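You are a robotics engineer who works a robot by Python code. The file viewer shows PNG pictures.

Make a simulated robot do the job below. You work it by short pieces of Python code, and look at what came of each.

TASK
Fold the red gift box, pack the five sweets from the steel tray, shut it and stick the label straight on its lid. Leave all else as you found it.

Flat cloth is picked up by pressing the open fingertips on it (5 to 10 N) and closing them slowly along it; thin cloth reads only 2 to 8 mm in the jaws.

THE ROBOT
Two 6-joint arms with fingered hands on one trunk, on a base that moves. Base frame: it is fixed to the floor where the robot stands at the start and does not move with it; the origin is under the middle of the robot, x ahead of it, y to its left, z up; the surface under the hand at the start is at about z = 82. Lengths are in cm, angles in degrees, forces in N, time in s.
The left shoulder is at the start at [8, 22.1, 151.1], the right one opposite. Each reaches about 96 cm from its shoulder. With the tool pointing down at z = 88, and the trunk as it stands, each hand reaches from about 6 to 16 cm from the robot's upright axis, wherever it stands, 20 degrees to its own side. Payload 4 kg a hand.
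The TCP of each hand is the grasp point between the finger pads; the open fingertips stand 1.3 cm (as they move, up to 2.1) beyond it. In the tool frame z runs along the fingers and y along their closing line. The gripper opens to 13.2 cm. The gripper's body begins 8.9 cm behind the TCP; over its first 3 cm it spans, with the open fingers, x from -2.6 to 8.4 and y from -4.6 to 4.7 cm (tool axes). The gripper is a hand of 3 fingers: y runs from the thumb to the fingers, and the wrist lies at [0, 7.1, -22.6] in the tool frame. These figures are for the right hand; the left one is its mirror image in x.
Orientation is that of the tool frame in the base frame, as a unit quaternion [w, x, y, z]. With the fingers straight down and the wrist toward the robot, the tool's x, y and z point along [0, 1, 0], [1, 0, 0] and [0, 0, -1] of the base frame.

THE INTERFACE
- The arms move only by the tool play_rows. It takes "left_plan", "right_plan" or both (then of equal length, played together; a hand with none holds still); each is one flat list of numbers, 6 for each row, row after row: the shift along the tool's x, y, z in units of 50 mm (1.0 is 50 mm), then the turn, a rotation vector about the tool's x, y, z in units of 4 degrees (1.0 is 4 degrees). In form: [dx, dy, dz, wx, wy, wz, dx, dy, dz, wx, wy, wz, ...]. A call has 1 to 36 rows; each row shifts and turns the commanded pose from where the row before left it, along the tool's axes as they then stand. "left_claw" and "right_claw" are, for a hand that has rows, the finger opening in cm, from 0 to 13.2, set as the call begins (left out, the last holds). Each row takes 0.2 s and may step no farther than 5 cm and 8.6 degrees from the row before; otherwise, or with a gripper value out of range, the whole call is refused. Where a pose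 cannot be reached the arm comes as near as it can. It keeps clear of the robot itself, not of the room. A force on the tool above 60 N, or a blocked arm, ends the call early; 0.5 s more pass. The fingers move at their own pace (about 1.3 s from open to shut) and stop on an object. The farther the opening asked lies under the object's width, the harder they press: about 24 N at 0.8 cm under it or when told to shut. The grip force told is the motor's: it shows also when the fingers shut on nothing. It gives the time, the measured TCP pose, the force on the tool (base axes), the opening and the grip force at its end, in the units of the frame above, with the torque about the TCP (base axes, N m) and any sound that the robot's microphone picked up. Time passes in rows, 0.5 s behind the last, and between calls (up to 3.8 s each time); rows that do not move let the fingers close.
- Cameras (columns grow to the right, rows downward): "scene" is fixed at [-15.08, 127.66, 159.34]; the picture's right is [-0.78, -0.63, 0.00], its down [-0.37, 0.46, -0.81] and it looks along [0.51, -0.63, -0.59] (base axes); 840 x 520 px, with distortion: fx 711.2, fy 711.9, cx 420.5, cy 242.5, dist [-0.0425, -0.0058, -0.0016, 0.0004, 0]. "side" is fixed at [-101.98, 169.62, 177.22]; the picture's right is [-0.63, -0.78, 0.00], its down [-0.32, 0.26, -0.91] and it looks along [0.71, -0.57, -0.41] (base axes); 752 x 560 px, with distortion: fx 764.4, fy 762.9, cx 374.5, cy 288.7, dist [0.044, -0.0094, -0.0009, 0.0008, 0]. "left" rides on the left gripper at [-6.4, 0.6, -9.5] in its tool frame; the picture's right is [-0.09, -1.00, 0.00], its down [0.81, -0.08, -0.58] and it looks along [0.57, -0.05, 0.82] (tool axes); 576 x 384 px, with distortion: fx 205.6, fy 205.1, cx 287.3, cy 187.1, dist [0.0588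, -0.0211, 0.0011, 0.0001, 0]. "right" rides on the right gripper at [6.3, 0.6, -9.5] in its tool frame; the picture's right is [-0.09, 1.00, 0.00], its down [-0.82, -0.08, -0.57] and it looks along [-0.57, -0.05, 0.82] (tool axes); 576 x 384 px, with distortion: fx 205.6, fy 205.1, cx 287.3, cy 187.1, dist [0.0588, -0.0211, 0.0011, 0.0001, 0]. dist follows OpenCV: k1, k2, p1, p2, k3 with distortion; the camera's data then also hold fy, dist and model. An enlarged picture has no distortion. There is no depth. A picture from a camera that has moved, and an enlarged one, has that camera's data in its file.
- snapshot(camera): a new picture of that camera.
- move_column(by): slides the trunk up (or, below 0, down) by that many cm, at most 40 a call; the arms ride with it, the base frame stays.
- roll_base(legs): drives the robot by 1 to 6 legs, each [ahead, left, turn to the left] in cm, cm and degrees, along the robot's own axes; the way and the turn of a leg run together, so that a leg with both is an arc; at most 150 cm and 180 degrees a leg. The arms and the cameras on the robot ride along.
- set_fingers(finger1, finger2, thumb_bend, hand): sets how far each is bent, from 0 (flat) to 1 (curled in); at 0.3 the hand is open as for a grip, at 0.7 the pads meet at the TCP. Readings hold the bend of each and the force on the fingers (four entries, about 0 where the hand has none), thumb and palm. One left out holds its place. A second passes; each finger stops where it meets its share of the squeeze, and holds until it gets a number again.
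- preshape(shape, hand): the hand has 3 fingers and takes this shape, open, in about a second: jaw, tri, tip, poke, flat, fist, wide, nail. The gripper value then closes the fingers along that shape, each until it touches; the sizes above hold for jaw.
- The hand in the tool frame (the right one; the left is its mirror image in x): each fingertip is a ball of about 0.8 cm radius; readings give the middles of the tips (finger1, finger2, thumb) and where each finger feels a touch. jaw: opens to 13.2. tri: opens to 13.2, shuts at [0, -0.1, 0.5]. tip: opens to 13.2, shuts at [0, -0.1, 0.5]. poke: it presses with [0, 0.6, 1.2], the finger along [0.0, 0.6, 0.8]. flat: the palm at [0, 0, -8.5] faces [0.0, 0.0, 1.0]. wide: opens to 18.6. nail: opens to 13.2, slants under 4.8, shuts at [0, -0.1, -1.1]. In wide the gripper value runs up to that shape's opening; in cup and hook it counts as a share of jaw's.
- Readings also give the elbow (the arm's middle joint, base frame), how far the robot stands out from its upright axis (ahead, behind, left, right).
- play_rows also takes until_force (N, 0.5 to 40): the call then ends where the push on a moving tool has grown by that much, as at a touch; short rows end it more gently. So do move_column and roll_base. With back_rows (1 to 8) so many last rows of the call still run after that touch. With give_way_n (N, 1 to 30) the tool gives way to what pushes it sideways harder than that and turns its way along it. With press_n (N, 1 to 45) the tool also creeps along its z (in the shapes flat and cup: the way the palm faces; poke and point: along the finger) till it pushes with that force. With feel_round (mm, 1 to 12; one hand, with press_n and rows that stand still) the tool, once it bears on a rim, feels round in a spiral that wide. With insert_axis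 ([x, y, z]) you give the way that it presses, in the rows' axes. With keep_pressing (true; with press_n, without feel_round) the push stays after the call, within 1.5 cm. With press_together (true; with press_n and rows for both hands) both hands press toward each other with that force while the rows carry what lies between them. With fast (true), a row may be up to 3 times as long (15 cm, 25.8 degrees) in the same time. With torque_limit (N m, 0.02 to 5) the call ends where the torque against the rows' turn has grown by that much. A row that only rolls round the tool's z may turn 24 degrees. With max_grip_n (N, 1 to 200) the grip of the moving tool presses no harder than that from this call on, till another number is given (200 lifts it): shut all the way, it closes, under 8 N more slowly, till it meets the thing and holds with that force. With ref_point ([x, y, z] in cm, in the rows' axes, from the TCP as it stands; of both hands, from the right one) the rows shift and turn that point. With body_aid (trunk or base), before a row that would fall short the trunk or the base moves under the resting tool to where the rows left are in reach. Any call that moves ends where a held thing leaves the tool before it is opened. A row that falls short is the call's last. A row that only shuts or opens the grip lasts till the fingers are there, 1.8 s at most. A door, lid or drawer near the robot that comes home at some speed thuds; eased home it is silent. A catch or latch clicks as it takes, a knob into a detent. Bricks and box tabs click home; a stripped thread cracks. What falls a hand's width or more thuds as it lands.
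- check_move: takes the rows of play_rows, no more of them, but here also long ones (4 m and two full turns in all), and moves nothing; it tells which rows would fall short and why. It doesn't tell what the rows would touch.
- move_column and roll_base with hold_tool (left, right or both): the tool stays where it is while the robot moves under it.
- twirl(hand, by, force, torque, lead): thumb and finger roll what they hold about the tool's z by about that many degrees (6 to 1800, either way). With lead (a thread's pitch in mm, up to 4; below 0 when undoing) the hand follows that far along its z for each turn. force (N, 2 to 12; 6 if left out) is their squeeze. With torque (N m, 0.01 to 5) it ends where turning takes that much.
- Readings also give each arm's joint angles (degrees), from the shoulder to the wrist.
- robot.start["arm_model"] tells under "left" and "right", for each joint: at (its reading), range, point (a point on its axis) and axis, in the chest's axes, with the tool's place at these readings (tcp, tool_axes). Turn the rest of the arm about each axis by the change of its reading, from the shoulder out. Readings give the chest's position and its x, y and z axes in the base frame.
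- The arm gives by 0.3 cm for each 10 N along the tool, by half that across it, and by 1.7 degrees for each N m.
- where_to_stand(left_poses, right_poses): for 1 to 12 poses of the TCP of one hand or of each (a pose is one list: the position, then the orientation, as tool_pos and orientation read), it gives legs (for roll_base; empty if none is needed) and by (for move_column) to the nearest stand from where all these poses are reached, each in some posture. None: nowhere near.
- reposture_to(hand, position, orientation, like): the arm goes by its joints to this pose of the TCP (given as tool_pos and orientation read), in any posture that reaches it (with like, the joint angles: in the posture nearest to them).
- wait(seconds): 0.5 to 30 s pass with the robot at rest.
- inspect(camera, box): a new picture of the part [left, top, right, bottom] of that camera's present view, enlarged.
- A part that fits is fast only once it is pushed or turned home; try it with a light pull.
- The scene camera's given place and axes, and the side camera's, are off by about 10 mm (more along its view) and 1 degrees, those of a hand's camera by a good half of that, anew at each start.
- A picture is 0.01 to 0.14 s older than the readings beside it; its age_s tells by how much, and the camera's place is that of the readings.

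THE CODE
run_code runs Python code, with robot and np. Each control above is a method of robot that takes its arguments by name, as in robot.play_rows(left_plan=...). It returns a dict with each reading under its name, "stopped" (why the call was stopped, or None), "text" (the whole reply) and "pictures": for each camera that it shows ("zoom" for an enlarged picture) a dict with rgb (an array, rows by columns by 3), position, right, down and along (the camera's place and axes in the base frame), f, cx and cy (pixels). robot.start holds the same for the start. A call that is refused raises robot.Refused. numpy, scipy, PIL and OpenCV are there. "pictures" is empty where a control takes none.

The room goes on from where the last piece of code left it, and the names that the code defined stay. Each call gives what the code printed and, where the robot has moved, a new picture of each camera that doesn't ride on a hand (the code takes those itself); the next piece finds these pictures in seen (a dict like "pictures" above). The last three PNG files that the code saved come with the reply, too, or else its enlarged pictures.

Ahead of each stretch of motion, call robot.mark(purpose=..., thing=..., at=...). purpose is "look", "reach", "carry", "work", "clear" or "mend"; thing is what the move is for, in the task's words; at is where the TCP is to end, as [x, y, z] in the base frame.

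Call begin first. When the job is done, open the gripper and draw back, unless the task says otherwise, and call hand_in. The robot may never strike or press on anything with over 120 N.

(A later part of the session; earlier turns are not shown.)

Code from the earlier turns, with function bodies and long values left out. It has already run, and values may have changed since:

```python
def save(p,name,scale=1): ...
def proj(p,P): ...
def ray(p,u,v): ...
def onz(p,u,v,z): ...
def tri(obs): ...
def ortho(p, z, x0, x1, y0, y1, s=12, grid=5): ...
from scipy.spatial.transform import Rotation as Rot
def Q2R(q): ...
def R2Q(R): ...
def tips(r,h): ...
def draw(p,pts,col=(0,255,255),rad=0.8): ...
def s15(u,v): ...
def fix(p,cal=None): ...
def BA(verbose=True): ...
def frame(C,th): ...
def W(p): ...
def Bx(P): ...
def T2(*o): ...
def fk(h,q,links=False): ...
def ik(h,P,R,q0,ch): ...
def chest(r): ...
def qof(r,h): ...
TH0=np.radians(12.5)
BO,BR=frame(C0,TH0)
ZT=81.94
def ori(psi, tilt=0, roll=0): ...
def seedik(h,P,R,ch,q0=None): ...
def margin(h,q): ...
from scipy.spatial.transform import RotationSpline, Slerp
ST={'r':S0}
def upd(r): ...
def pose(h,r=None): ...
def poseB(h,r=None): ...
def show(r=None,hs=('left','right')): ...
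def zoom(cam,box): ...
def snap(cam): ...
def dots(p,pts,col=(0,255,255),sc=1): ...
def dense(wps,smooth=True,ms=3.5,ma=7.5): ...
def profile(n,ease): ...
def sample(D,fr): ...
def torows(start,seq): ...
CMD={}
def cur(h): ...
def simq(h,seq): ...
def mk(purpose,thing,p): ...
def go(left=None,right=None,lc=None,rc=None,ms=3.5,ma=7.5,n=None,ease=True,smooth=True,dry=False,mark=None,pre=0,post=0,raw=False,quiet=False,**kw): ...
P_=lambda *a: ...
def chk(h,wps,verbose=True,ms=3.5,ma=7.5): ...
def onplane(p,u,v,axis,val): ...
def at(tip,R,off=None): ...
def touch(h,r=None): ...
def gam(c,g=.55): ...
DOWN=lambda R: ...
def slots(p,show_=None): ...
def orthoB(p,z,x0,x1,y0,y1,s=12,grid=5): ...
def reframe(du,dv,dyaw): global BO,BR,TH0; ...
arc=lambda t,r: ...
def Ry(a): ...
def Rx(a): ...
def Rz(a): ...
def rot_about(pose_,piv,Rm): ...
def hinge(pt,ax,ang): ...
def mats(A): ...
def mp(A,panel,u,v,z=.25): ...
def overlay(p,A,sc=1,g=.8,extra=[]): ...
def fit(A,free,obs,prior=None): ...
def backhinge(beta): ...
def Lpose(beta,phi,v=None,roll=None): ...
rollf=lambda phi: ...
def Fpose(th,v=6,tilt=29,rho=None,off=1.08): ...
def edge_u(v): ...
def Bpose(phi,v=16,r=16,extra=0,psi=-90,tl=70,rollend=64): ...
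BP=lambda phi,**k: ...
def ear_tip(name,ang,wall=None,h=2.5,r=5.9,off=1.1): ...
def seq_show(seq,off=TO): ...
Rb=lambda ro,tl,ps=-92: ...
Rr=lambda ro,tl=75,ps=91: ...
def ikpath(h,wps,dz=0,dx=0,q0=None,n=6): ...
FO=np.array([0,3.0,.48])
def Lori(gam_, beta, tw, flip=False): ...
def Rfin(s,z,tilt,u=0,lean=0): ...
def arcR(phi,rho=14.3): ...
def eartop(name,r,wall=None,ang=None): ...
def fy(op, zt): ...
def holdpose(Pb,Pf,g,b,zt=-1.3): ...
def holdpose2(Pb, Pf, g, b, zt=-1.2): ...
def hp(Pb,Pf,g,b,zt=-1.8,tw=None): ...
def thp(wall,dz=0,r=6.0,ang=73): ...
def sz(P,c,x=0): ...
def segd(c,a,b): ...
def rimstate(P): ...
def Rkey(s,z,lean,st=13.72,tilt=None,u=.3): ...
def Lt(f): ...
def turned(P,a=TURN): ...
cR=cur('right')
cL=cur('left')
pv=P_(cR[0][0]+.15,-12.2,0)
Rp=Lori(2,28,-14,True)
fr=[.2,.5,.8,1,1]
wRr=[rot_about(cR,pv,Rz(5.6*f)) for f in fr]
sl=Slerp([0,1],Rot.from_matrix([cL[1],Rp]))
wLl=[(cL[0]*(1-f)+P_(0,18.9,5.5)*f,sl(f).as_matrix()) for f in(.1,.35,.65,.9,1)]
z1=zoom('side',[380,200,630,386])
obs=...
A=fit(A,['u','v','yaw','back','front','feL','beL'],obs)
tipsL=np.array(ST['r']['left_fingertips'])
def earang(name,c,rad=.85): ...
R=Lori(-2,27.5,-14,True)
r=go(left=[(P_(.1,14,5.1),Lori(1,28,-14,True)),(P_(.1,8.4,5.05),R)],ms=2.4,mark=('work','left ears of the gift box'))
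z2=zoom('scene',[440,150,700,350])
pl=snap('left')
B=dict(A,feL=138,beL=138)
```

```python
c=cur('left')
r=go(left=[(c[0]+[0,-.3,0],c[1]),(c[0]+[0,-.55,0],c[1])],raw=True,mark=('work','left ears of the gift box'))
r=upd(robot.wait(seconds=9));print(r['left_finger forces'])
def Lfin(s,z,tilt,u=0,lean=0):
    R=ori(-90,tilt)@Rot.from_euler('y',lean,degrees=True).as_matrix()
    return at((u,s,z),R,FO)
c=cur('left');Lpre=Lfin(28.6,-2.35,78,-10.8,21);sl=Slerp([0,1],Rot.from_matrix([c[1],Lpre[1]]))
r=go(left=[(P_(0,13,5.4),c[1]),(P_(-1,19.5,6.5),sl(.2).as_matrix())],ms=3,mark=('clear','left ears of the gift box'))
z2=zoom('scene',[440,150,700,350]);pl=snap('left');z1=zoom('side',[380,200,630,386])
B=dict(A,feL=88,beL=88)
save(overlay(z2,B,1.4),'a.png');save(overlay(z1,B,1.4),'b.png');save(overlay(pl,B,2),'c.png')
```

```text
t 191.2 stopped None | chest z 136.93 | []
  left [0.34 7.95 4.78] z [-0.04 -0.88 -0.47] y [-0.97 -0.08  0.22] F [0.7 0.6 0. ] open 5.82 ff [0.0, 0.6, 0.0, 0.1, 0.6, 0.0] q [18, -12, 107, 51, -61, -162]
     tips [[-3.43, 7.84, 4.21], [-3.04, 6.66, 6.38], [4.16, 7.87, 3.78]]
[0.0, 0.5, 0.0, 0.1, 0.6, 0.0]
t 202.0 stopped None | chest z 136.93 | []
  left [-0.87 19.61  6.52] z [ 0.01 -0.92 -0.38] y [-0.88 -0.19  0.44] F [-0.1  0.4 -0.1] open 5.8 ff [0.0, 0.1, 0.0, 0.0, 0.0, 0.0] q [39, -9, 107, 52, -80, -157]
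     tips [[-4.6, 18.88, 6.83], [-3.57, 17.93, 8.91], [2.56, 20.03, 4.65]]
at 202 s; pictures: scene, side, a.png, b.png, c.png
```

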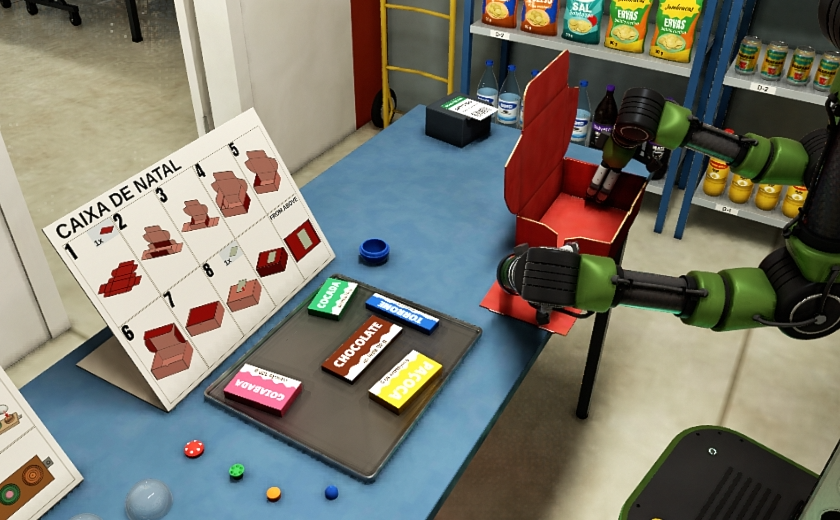

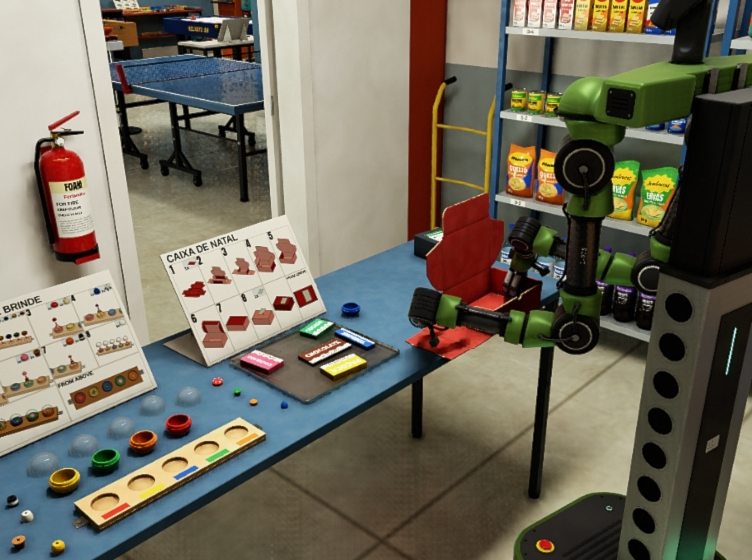

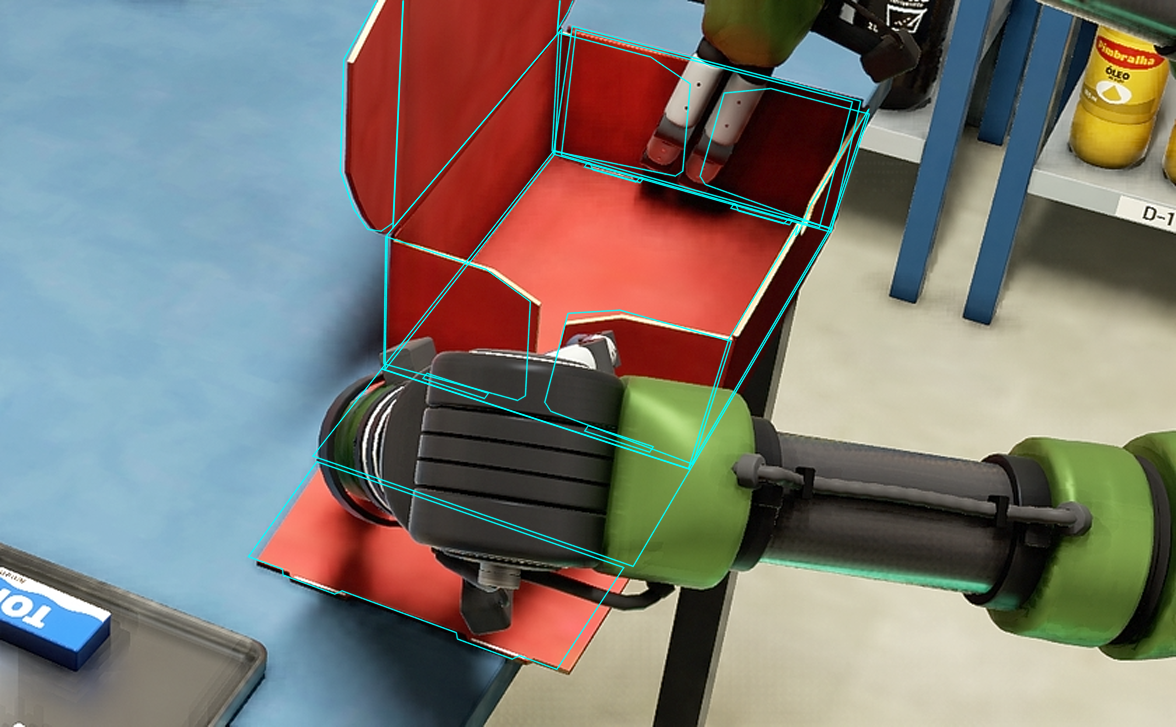

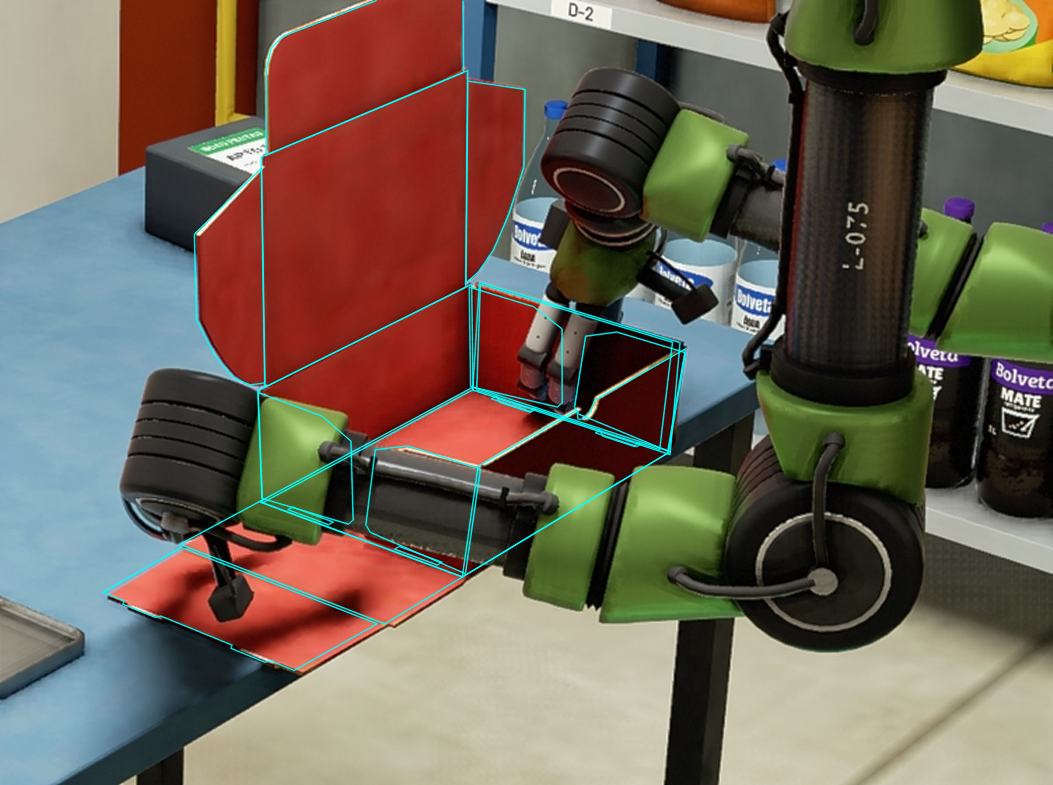

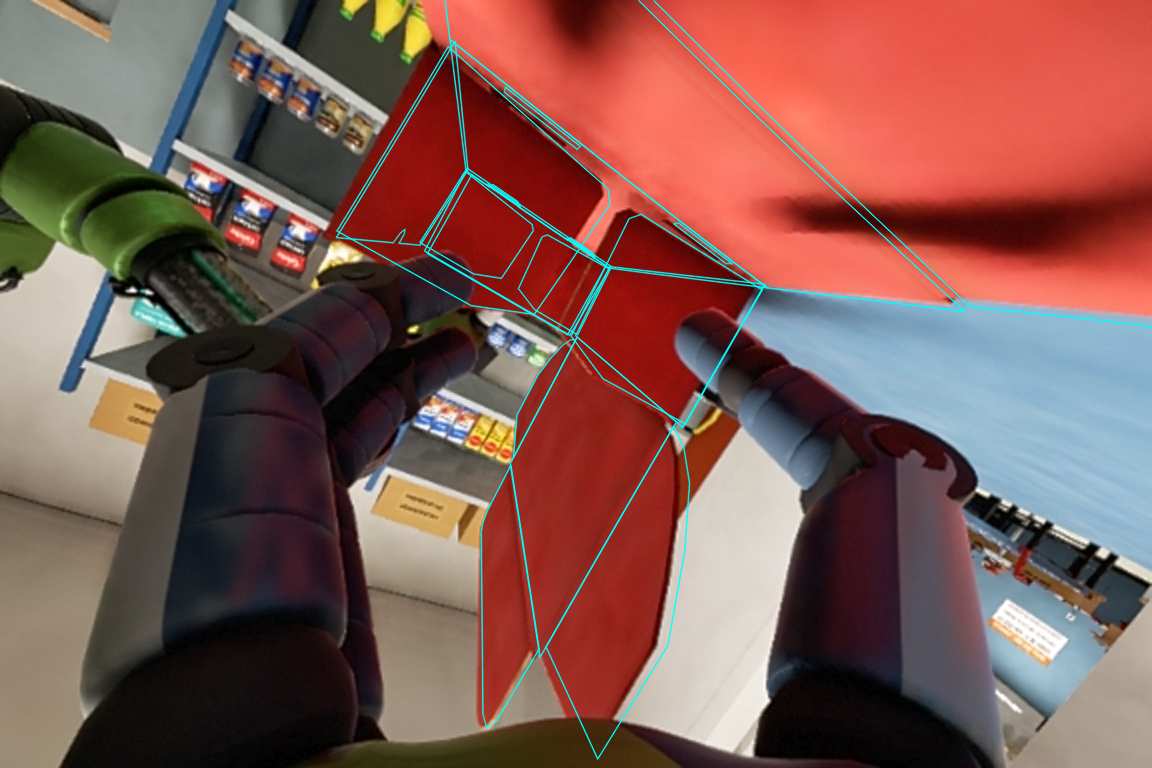

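```python
A.update(feL=85,beL=90)
reframe(-.05,0,.35)
cL=cur('left');Lpre=Lfin(28.6,-2.3,78,-10.9,21);sl=Slerp([0,1],Rot.from_matrix([cL[1],Lpre[1]]))
cR=cur('right');Rh=Rfin(0,0,30,0,10)[1];sr=Slerp([0,1],Rot.from_matrix([cR[1],Rh]))
TS=np.array([0,-.9,.4]);Rend=at((2.5,-1.5,.55),Rh,TS)
wR1=[(cR[0]+[0,-.2,.4],cR[1]),(cR[0]+[0,-.2,5],cR[1]),(P_(.8,-10.7,10.7),sr(.1).as_matrix()),(P_(1.6,-6.5,10.5),sr(.45).as_matrix()),(P_(2.1,-3.8,8.3),sr(.8).as_matrix())]
wL1=[(P_(-5.5,25,7.2),sl(.45).as_matrix()),(P_(-10.6,29,5),sl(.92).as_matrix())]
print(ikpath('right',wR1+[Rend]).round()[-1],ikpath('left',wL1+[Lpre]).round()[-1],Lpre[0].round(1),'camR',(Rend[0]+Rh@[8.4,0,-8.9]).round(1))
r=go(left=wL1,right=wR1,lc=4.4,rc=4.0,ms=3.2,ma=8,mark=('reach','floor and left side wall of the gift box','right'))
r=go(left=[(Lpre[0]+[0,0,5],Lpre[1]),Lpre],right=[(Rend[0]+[0,-.3,2.2],Rh),Rend],rc=0,ms=2.2,mark=('reach','floor and left side wall of the gift box','right'))
print(touch('right'))
z2=zoom('scene',[440,150,700,350]);pl=snap('left');z1=zoom('side',[380,200,630,386])
save(overlay(z2,A,1.4),'a.png');save(overlay(z1,A,1.4),'b.png');save(overlay(pl,A,2),'c.png')
```

```text
[-28.  13.  91. -12. -99. -71.   0.] [  67.  -10.   87.   34.  -97. -127.    0.] [-11.1  29.7  -5.1] camR [-7.4 -4.6  7.7]
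t 205.6 stopped None | chest z 136.87 | []
  left [-10.54  29.12   4.91] z [ 0.33 -0.92 -0.2 ] y [-0.09 -0.24  0.97] F [0.3 0.6 0.1] open 4.39 ff [0.0, 0.0, 0.0, 0.0, 0.0, 0.1] q [66, -13, 107, 37, -108, -121]
     tips [[-11.74, 27.61, 7.53], [-9.49, 28.37, 7.97], [-10.15, 29.43, 1.75]]
  right [ 2.16 -4.25 10.55] z [ 0.21  0.38 -0.9 ] y [-0.04  0.92  0.39] F [-3.3 -8.3 51.2] open 3.71 ff [0.1, 0.0, 0.1, 0.0, 58.2, 0.0] q [-28, 15, 105, -21, -112, -79]
     tips [[0.97, -1.44, 10.87], [3.23, -1.49, 11.38], [2.31, -6.17, 9.57]]
t 207.7 stopped stopped in row 7 (right hand): the force on the tool passed its limit at 62 N (the readings are from after the stop); the commanded pose is now the measured one | chest z 136.96 | []
  left [-10.98  30.08  -4.11] z [ 0.36 -0.91 -0.17] y [-0.02 -0.19  0.98] F [-4.4 -1.2 19.1] open 5.54 ff [0.0, 18.8, 0.1, 0.1, 0.0, 0.0] q [68, -10, 88, 35, -99, -128]
     tips [[-11.95, 28.65, -1.35], [-9.74, 28.94, 0.83], [-10.78, 30.24, -7.3]]
  right [ 2.75 -1.05  1.83] z [ 0.18  0.45 -0.87] y [0.01 0.89 0.46] F [-5.5 -3.8 10.5] open 1.85 ff [14.2, 11.7, 0.1, 0.1, 30.2, 0.0] q [-29, 14, 91, -15, -102, -70]
     tips [[1.65, -0.61, 1.47], [4.0, -0.52, 2.0], [2.79, -2.61, 0.98]]
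[([0.64, -1.3, 8.32], [-1.01, -0.7, 6.85]), ([3.9, -1.01, 1.97], [-0.09, -0.49, -0.03]), ([2.63, -2.06, 0.94], [-0.15, 0.55, -0.04])]
at 209 s; hardest force stop 62 N; pictures: scene, side, a.png, b.png, c.png
```

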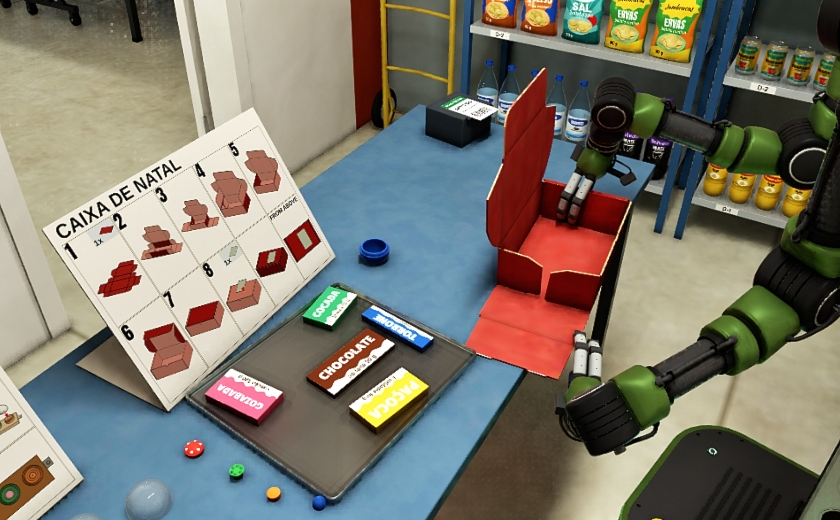

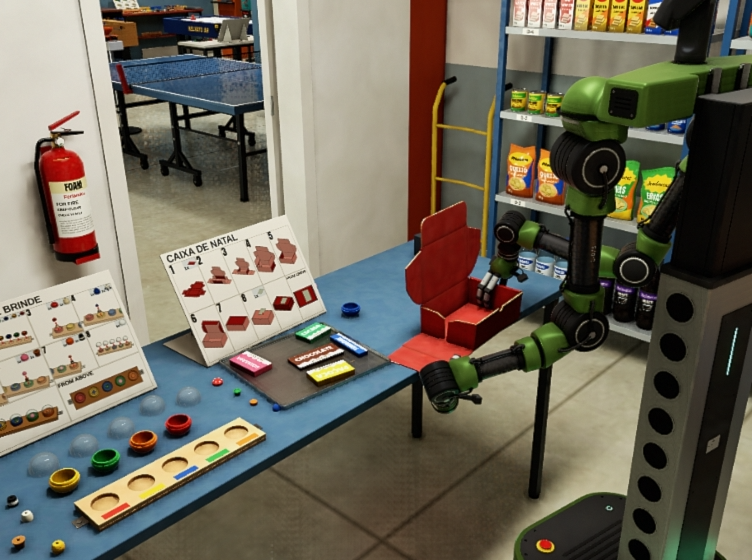

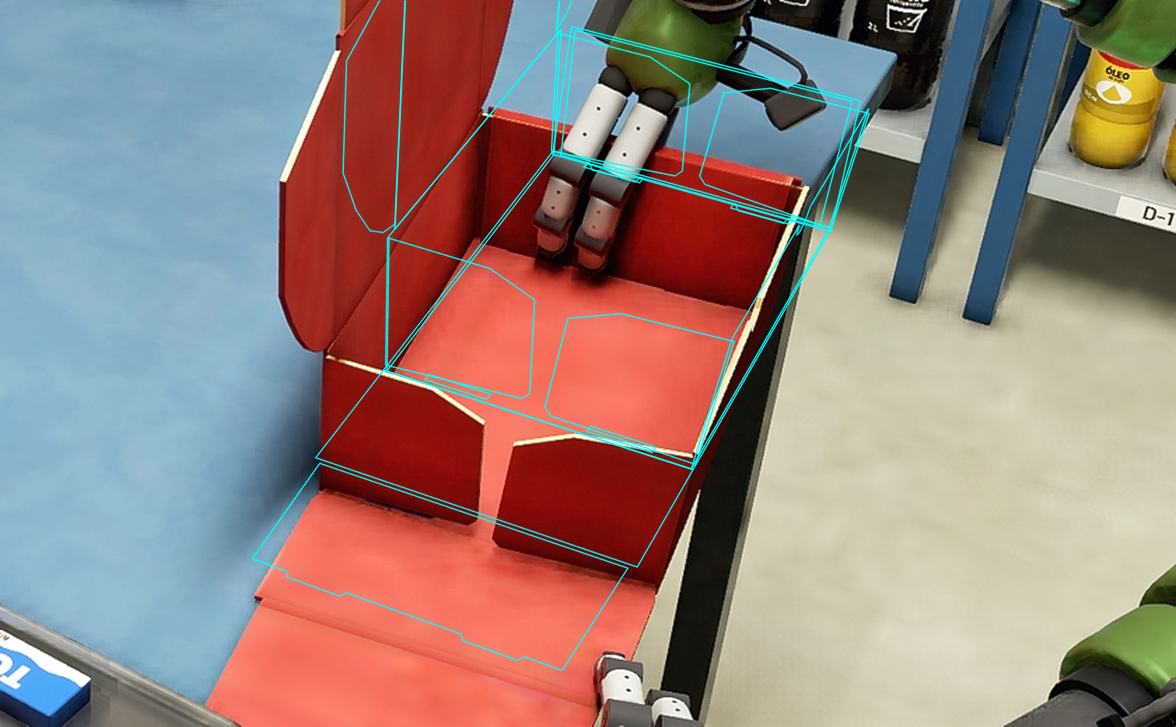

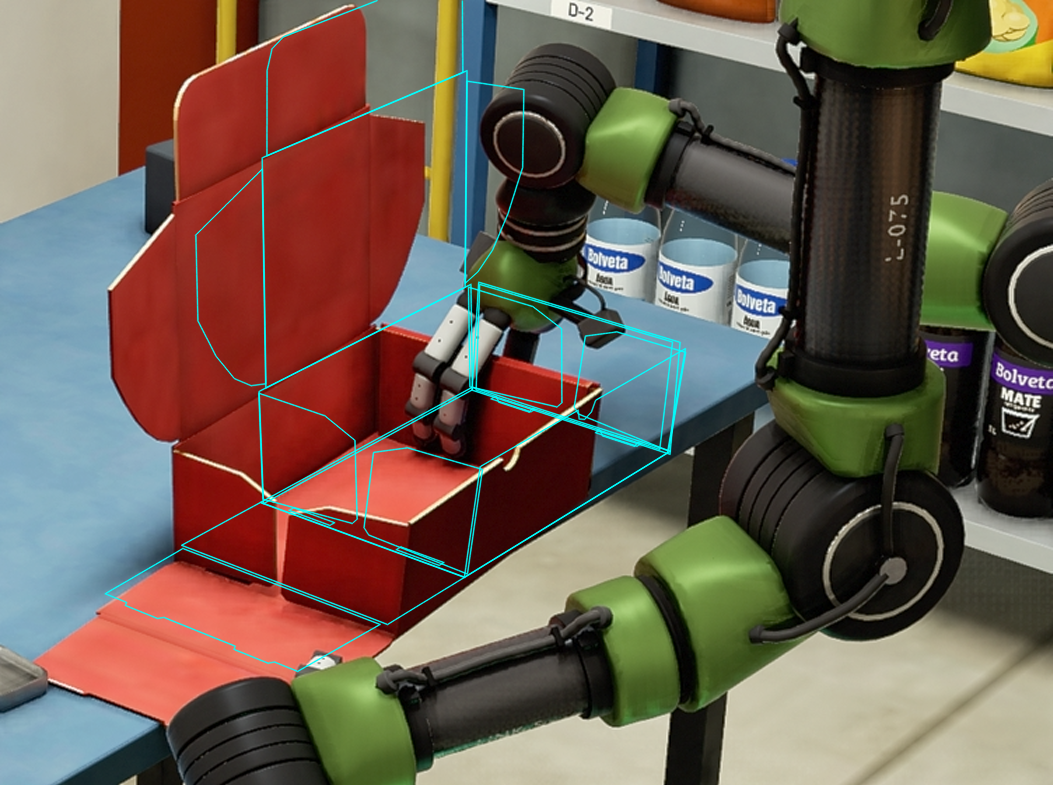

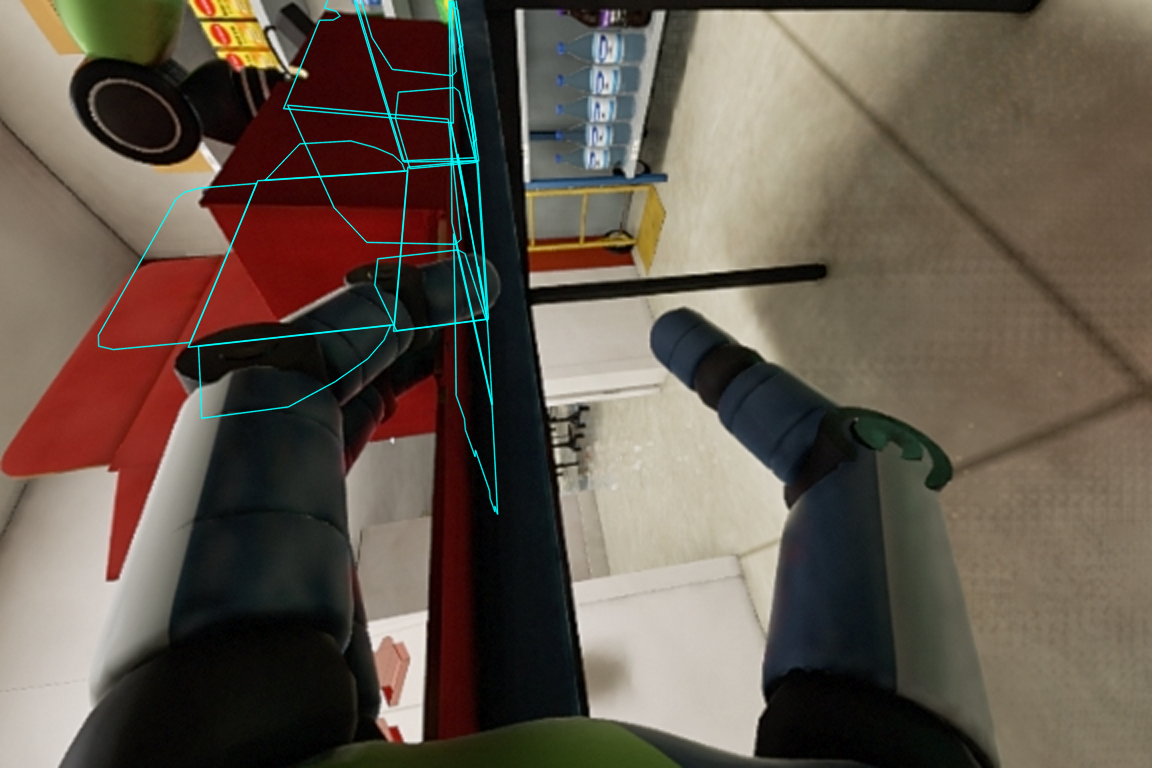

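```python
S1=snap('scene');save(S1,'a.png',1.5)
zt=zoom('scene',[160,250,500,520]);save(zt,'b.png',1.4)
zr=zoom('scene',[530,170,640,260]);save(gam(zr,.7),'c.png',1.4)
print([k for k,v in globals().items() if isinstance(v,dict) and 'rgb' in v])
print(robot.start['pictures'].keys())
```

```text
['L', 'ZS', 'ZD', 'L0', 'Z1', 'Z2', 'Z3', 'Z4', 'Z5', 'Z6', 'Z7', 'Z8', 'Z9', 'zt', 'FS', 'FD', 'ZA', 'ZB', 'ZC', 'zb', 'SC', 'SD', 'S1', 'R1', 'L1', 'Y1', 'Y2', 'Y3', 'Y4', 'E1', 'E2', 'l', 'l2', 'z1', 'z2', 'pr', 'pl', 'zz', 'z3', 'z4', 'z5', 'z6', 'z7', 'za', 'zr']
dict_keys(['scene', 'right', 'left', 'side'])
at 212 s; pictures: a.png, b.png, c.png
```

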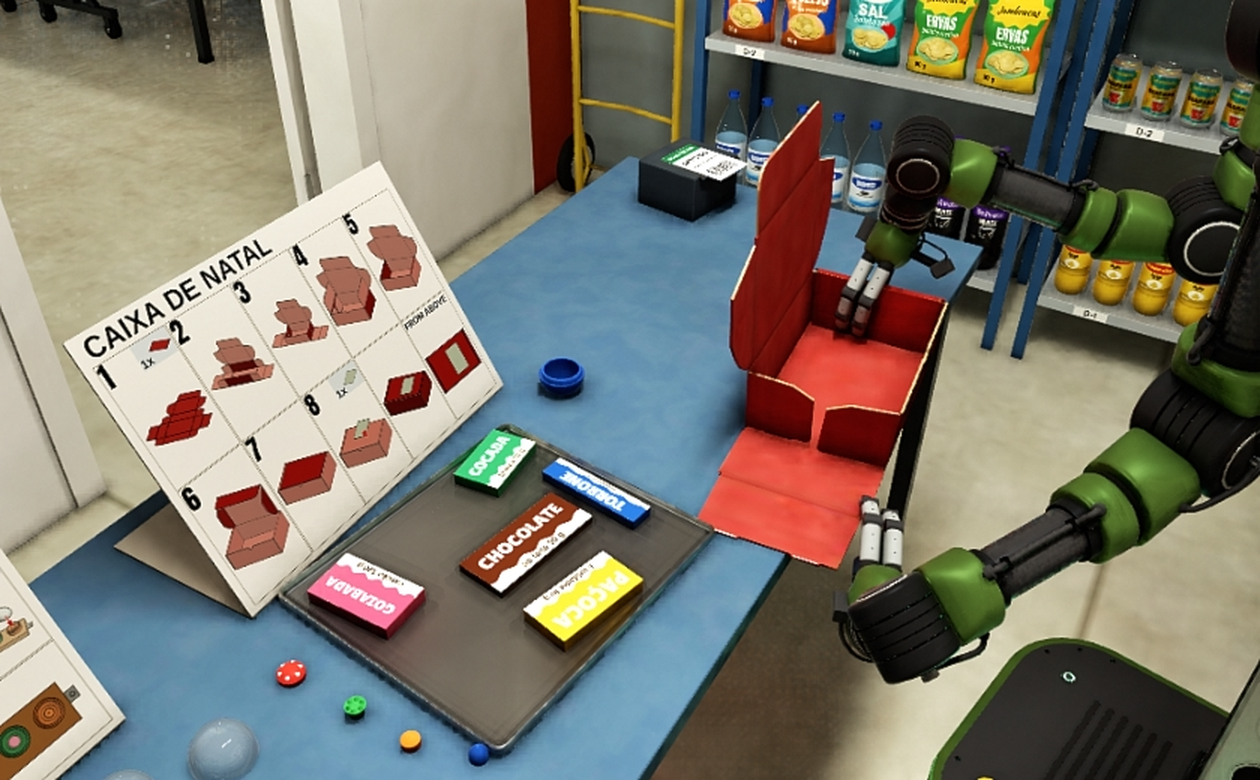

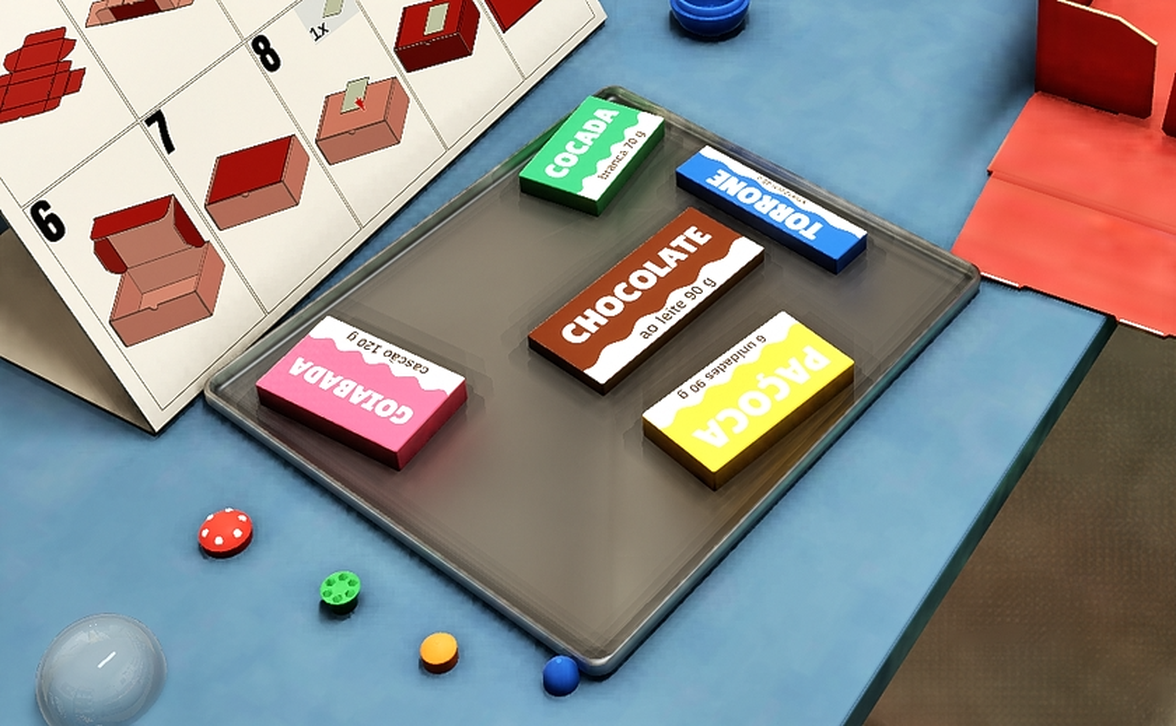

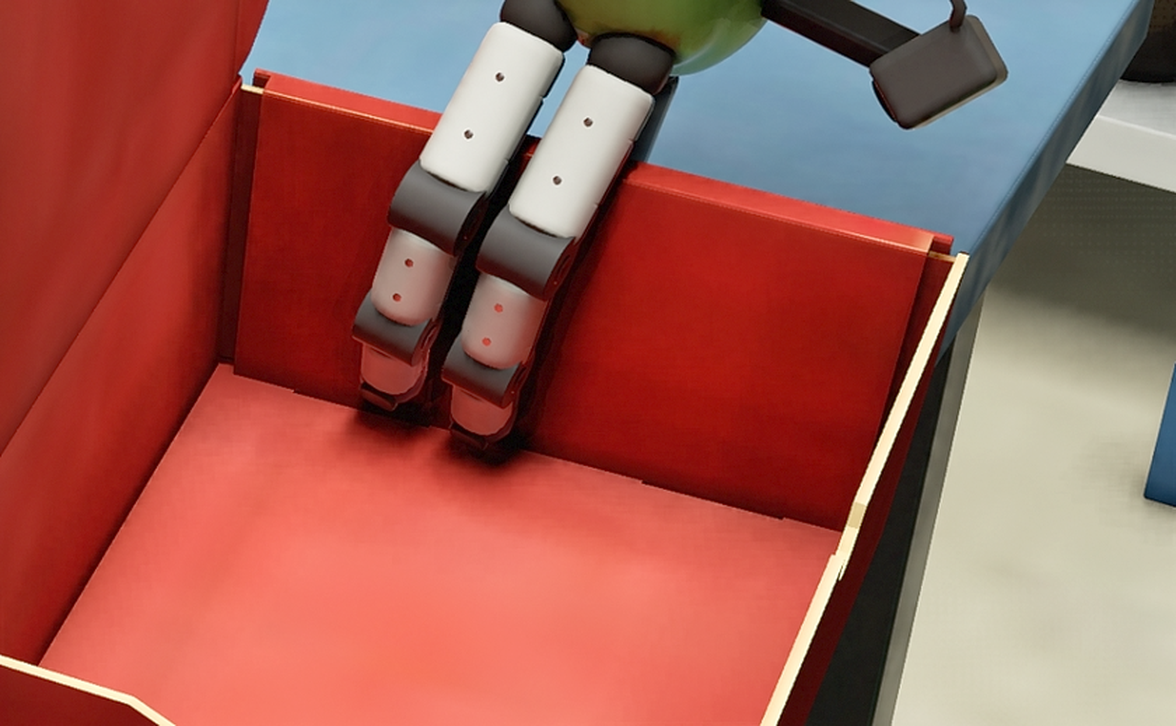

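```python
S0=dict(robot.start['pictures']['scene'],cam='scene')
a=ortho(fix(S0),ZT+1.0,10,70,45,110,12,5);b=ortho(fix(S1),ZT+1.0,10,70,45,110,12,5)
save(np.concatenate([a,b],1),'a.png')
z2=zoom('scene',[440,170,700,390]);z1=zoom('side',[370,195,570,385])
save(z2,'b.png',1.4);save(z1,'c.png',1.4)
```

```text
at 215 s; pictures: a.png, b.png, c.png
```

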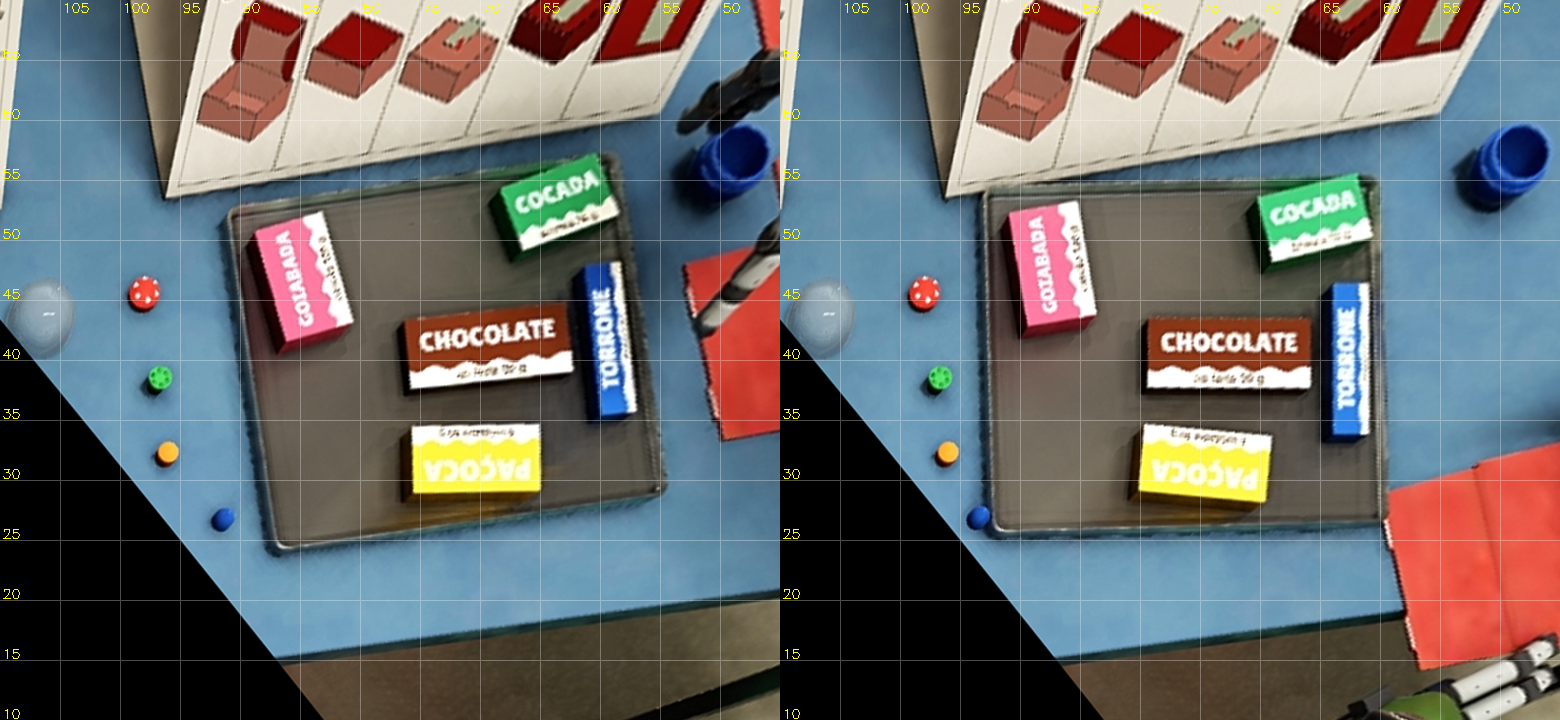

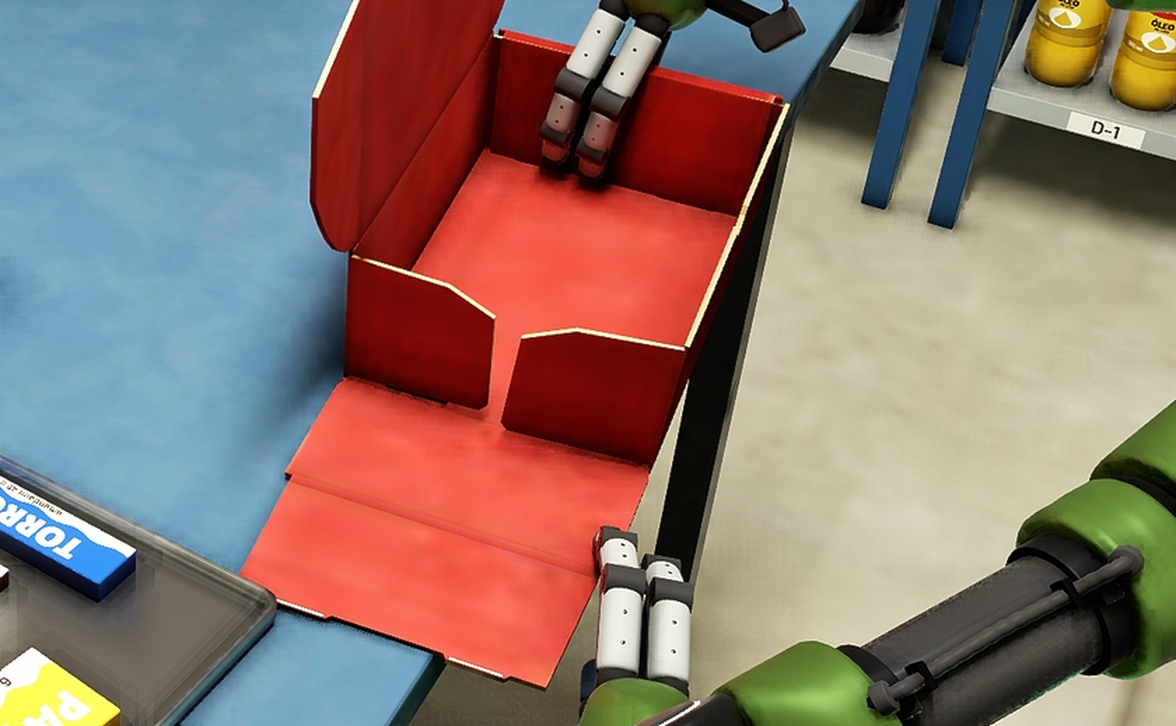

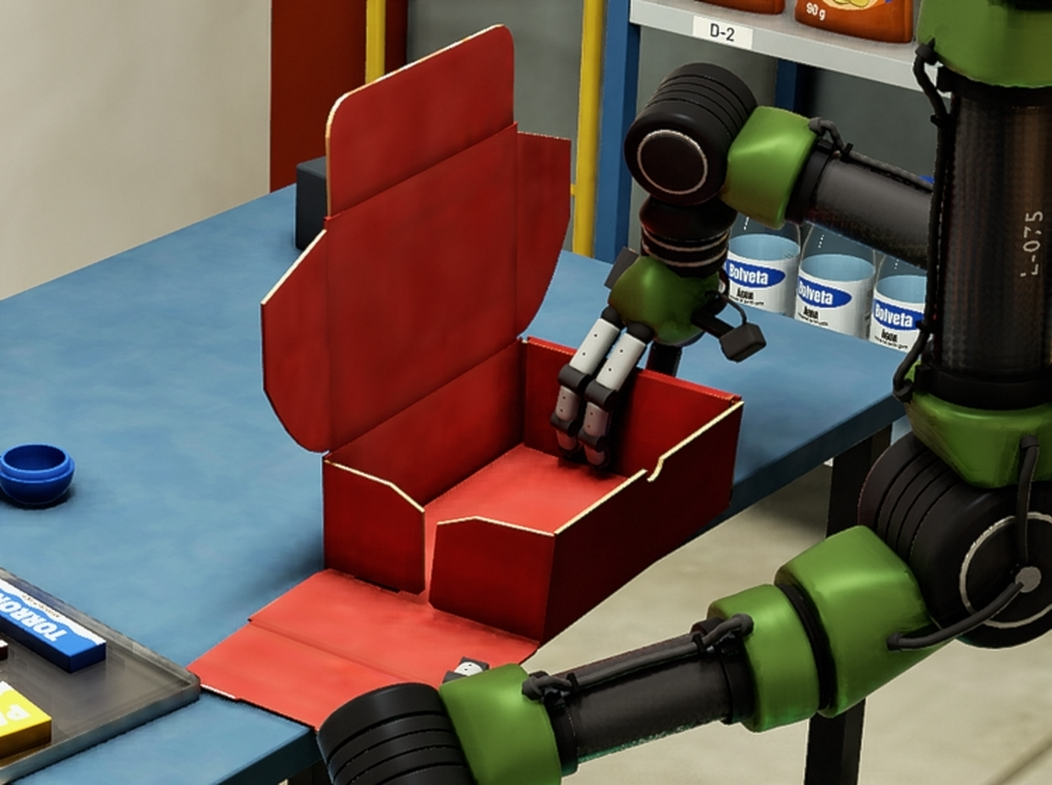

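```python
obs=[(z2,1.4,241,573,'inL',7.55,29.33),(z2,1.4,545,686,'inL',-7.55,29.33),(z2,1.4,286,473,'outL',8.15,20.9),(z2,1.4,353,256,'back',16.2,12.33),(z2,1.4,686,348,'front',-16.2,12.33),(z2,1.4,788,104,'front',-16.2,-12.33),(z2,1.4,501,31,'outR',8.15,-20.9),(z2,1.4,782,96,'outR',-8.15,-20.9),(z2,1.4,314,96,'dustL',29,18.7),
(z2,1.4,449,285,'beL',15.55,17.7),(z2,1.4,494,317,'beL',14.35,20.05),(z2,1.4,577,330,'feL',-15.55,17.7),(z2,1.4,523,337,'feL',-14.35,20.05),(z2,1.4,650,467,'base',-8.15,12.5),(z2,1.4,345,377,'base',8.15,12.5),
(z1,1.4,262,304,'dustL',29,18.7),(z1,1.4,570,141,'dustR',29,-18.7),(z1,1.4,187,666,'inL',7.55,29.33),(z1,1.4,326,458,'back',16.2,12.33),(z1,1.4,554,535,'front',-16.2,12.33),(z1,1.4,742,402,'front',-16.2,-12.33),(z1,1.4,541,642,'base',-8.15,12.5),(z1,1.4,730,510,'base',-8.15,-12.5)]
B=fit(dict(A,v=10.5,u=-1,yaw=3),['u','v','yaw','back','front','feL','beL','outR','pitch','roll','z'],obs,prior=dict(pitch=2,roll=2,z=.3))
B=fit(dict(A,v=10.5,u=-1,yaw=3),['u','v','yaw','back','front','feL','beL','outR'],obs)
A=B;reframe(A['u'],A['v'],A['yaw']);A.update(u=0,v=0,yaw=0);CMD.clear()
print(np.degrees(TH0),BO,[round(edge_u(v),2) for v in(-13,0,13,28)]);show()
Rh=Rfin(0,0,30,0,10)[1];Rend=at((2.5,-1.5,.55),Rh,TS);print(ikpath('right',[(Rend[0]+[0,-6,11],Rh),Rend]).round())
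Lw=[Lfin(28.6,-2.3,78,-10.9,20),Lfin(27.3,-2,78,-7,20),Lfin(22.5,10.6,80,-3,15),Lfin(13.3,14.3,77,.3,10),Lfin(10.1,13.3,54,.3,10),Lfin(8.05,9.4,22,.3,12),Lfin(7.6,3.5,5,.3,12),Lfin(11.3,2,0,.3,12)]
print(ikpath('left',Lw).round())
```

```text
{'u': -0.35, 'v': 9.98, 'yaw': 4.46, 'back': 85.07, 'front': 86.69, 'feL': 81.26, 'beL': 86.8, 'outR': 90.69, 'pitch': 0.76, 'roll': 0.17, 'z': -0.03} res mm [4.4 1.2 1.9 2.8 1.2 0.7 1.1 1.  0.8 0.4 1.4 0.9 0.2 1.1 0.9 1.2 1.  6.
 1.2 1.8 1.2 2.3 2.5]
{'u': -0.4, 'v': 9.96, 'yaw': 4.25, 'back': 85.74, 'front': 86.0, 'feL': 80.3, 'beL': 87.86, 'outR': 91.32} res mm [5.2 0.9 1.7 2.3 1.9 1.3 0.4 0.7 0.5 0.4 1.2 1.1 0.1 0.5 1.4 0.8 1.6 6.9
 1.5 2.3 1.9 1.4 3.9]
13.03158532449171 [28.41982807 28.79611862 81.94      ] [np.float64(-6.26), np.float64(-5.08), np.float64(-3.9), np.float64(-2.55)]
t 207.7 stopped stopped in row 7 (right hand): the force on the tool passed its limit at 62 N (the readings are from after the stop); the commanded pose is now the measured one | chest z 136.96 | []
  left [-9.06 20.85 -4.11] z [ 0.3  -0.94 -0.17] y [-0.03 -0.19  0.98] F [-4.5 -0.9 19.1] open 5.54 ff [0.0, 18.8, 0.1, 0.1, 0.0, 0.0] q [68, -10, 88, 35, -99, -128]
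     tips [[-10.14, 19.5, -1.35], [-7.91, 19.63, 0.83], [-8.85, 21.0, -7.3]]
  right [  2.32 -11.21   1.83] z [ 0.21  0.44 -0.87] y [0.08 0.88 0.46] F [-5.8 -3.4 10.5] open 1.85 ff [14.2, 11.7, 0.1, 0.1, 30.2, 0.0] q [-29, 14, 91, -15, -102, -70]
     tips [[1.26, -10.69, 1.47], [3.6, -10.78, 2.0], [2.24, -12.77, 0.98]]
[[ -33.   21.   99.  -13. -115.  -74.    0.]
 [ -39.   19.   82.  -13.  -98.  -64.    0.]]
[[  80.   -1.   78.   30. -102. -135.    0.]
 [  73.    0.   77.   33.  -99. -129.    0.]
 [  62.   -2.   99.   39. -114. -111.    0.]
 [  46.   -3.  109.   39. -113.  -96.    0.]
 [  33.   -5.  122.   16. -113.  -91.    0.]
 [   9.   -6.  127.  -21. -113.  -85.    0.]
 [  -4.   -7.  118.  -39. -110.  -79.    0.]
 [  -1.   -8.  116.  -43. -106.  -81.    0.]]
at 215 s; pictures: none, as the robot has not moved
```

```python
Lw=[Lfin(28.6,-2.3,78,-11,16),Lfin(27.3,-2,78,-7,16),Lfin(22.5,10.6,80,-3,12),Lfin(13.3,14.3,77,.3,8),Lfin(10.1,13.3,54,.3,8),Lfin(8.05,9.4,22,.3,10),Lfin(7.6,3.5,5,.3,10),Lfin(11.3,2,0,.3,10)]
for dz in(5,7,8):
    print(dz);print(ikpath('right',[(Rend[0]+[0,-6,11],Rh),Rend],dz).round());print(ikpath('left',Lw,dz).round()[:,[1,2,4,6]].T)
```

```text
5
[[ -33.   18.   94.  -13. -107.  -73.    0.]
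 [ -39.   19.   74.  -12.  -90.  -62.    0.]]
[[   4.    6.    0.   -2.   -6.   -8.   -7.   -8.]
 [  63.   61.   89.  100.  115.  120.  110.  108.]
 [ -94.  -92. -109. -107. -106. -106. -105. -101.]
 [   0.    0.    0.    0.    0.    0.    0.    0.]]
7
[[ -33.   17.   92.  -12. -104.  -72.    0.]
 [ -39.   19.   70.  -12.  -87.  -61.    0.]]
[[   7.    8.    1.   -2.   -7.   -9.   -7.   -8.]
 [  56.   55.   85.   97.  112.  117.  107.  105.]
 [ -90.  -88. -106. -105. -103. -103. -102.  -99.]
 [   0.    0.    0.    0.    0.    0.    0.    0.]]
8
[[ -33.   17.   91.  -12. -103.  -72.    0.]
 [ -39.   20.   68.  -13.  -85.  -61.    0.]]
[[   8.    9.    1.   -2.   -7.   -9.   -7.   -8.]
 [  52.   51.   83.   95.  111.  116.  105.  103.]
 [ -88.  -86. -104. -103. -101. -101. -101.  -98.]
 [   0.    0.    0.    0.    0.    0.    0.    0.]]
at 215 s; pictures: none, as the robot has not moved
```

```python
cR=cur('right');cL=cur('left')
wR=[(cR[0]+d,cR[1]) for d in([0,-.2,.5],[0,-.5,1.3],[0,-.55,2.2],[0,-.55,2.8])]
wL=[(cL[0]+d,cL[1]) for d in([0,0,1.3],[0,0,2.7],[-1.1,.8,3.3],[-2.2,1.6,3.3])]
r=go(left=wL,right=wR,rc=4.6,raw=True,mark=('mend','gift box, letting go of its right wall','right'))
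assert max(r['right_finger forces'])<1.5 and max(r['left_finger forces'])<1.5
mk('mend','gift box, lifting the hands clear',wR[-1][0]+[0,0,8])
r=upd(robot.move_column(by=8));CMD.clear();show(r)
z2=zoom('scene',[440,170,700,390]);z1=zoom('side',[370,195,570,385]);pr=snap('right')
save(overlay(z2,A,1.4),'a.png');save(overlay(z1,A,1.4),'b.png');save(overlay(pr,A,2),'c.png')
```

```text
t 217.1 stopped None | chest z 136.94 | []
  left [-11.24  22.28  -0.82] z [ 0.29 -0.94 -0.19] y [-0.02 -0.2   0.98] F [ 0.6 -0.5 -1.3] open 4.38 ff [0.0, 0.1, 0.0, 0.1, 0.0, 0.1] q [73, -12, 96, 33, -106, -128]
     tips [[-12.28, 20.89, 1.94], [-9.99, 21.54, 2.12], [-11.09, 22.46, -4.01]]
  right [  2.3  -11.86   4.32] z [ 0.21  0.46 -0.86] y [0.08 0.87 0.49] F [ 0.2 -0.5  1.1] open 4.64 ff [0.0, 0.0, 0.1, 0.1, 0.0, 0.0] q [-28, 14, 95, -13, -105, -72]
     tips [[1.46, -8.75, 5.22], [3.81, -9.15, 5.57], [2.07, -14.47, 2.41]]
t 218.6 stopped None | chest z 145.09 | []
  left [-11.12  22.25   6.99] z [ 0.29 -0.94 -0.19] y [-0.02 -0.2   0.98] F [ 0.  -0.7 -0.3] open 4.38 ff [0.1, 0.1, 0.0, 0.0, 0.0, 0.0] q [73, -12, 96, 33, -106, -128]
     tips [[-12.15, 20.87, 9.75], [-9.87, 21.5, 9.93], [-10.96, 22.43, 3.8]]
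  right [  2.43 -11.93  12.32] z [ 0.21  0.46 -0.86] y [0.08 0.87 0.49] F [-0.8  0.4 -0.1] open 4.64 ff [0.1, 0.0, 0.1, 0.1, 0.0, 0.0] q [-28, 14, 95, -13, -104, -72]
     tips [[1.6, -8.82, 13.22], [3.94, -9.22, 13.57], [2.21, -14.55, 10.41]]
at 219 s; pictures: scene, side, a.png, b.png, c.png
```

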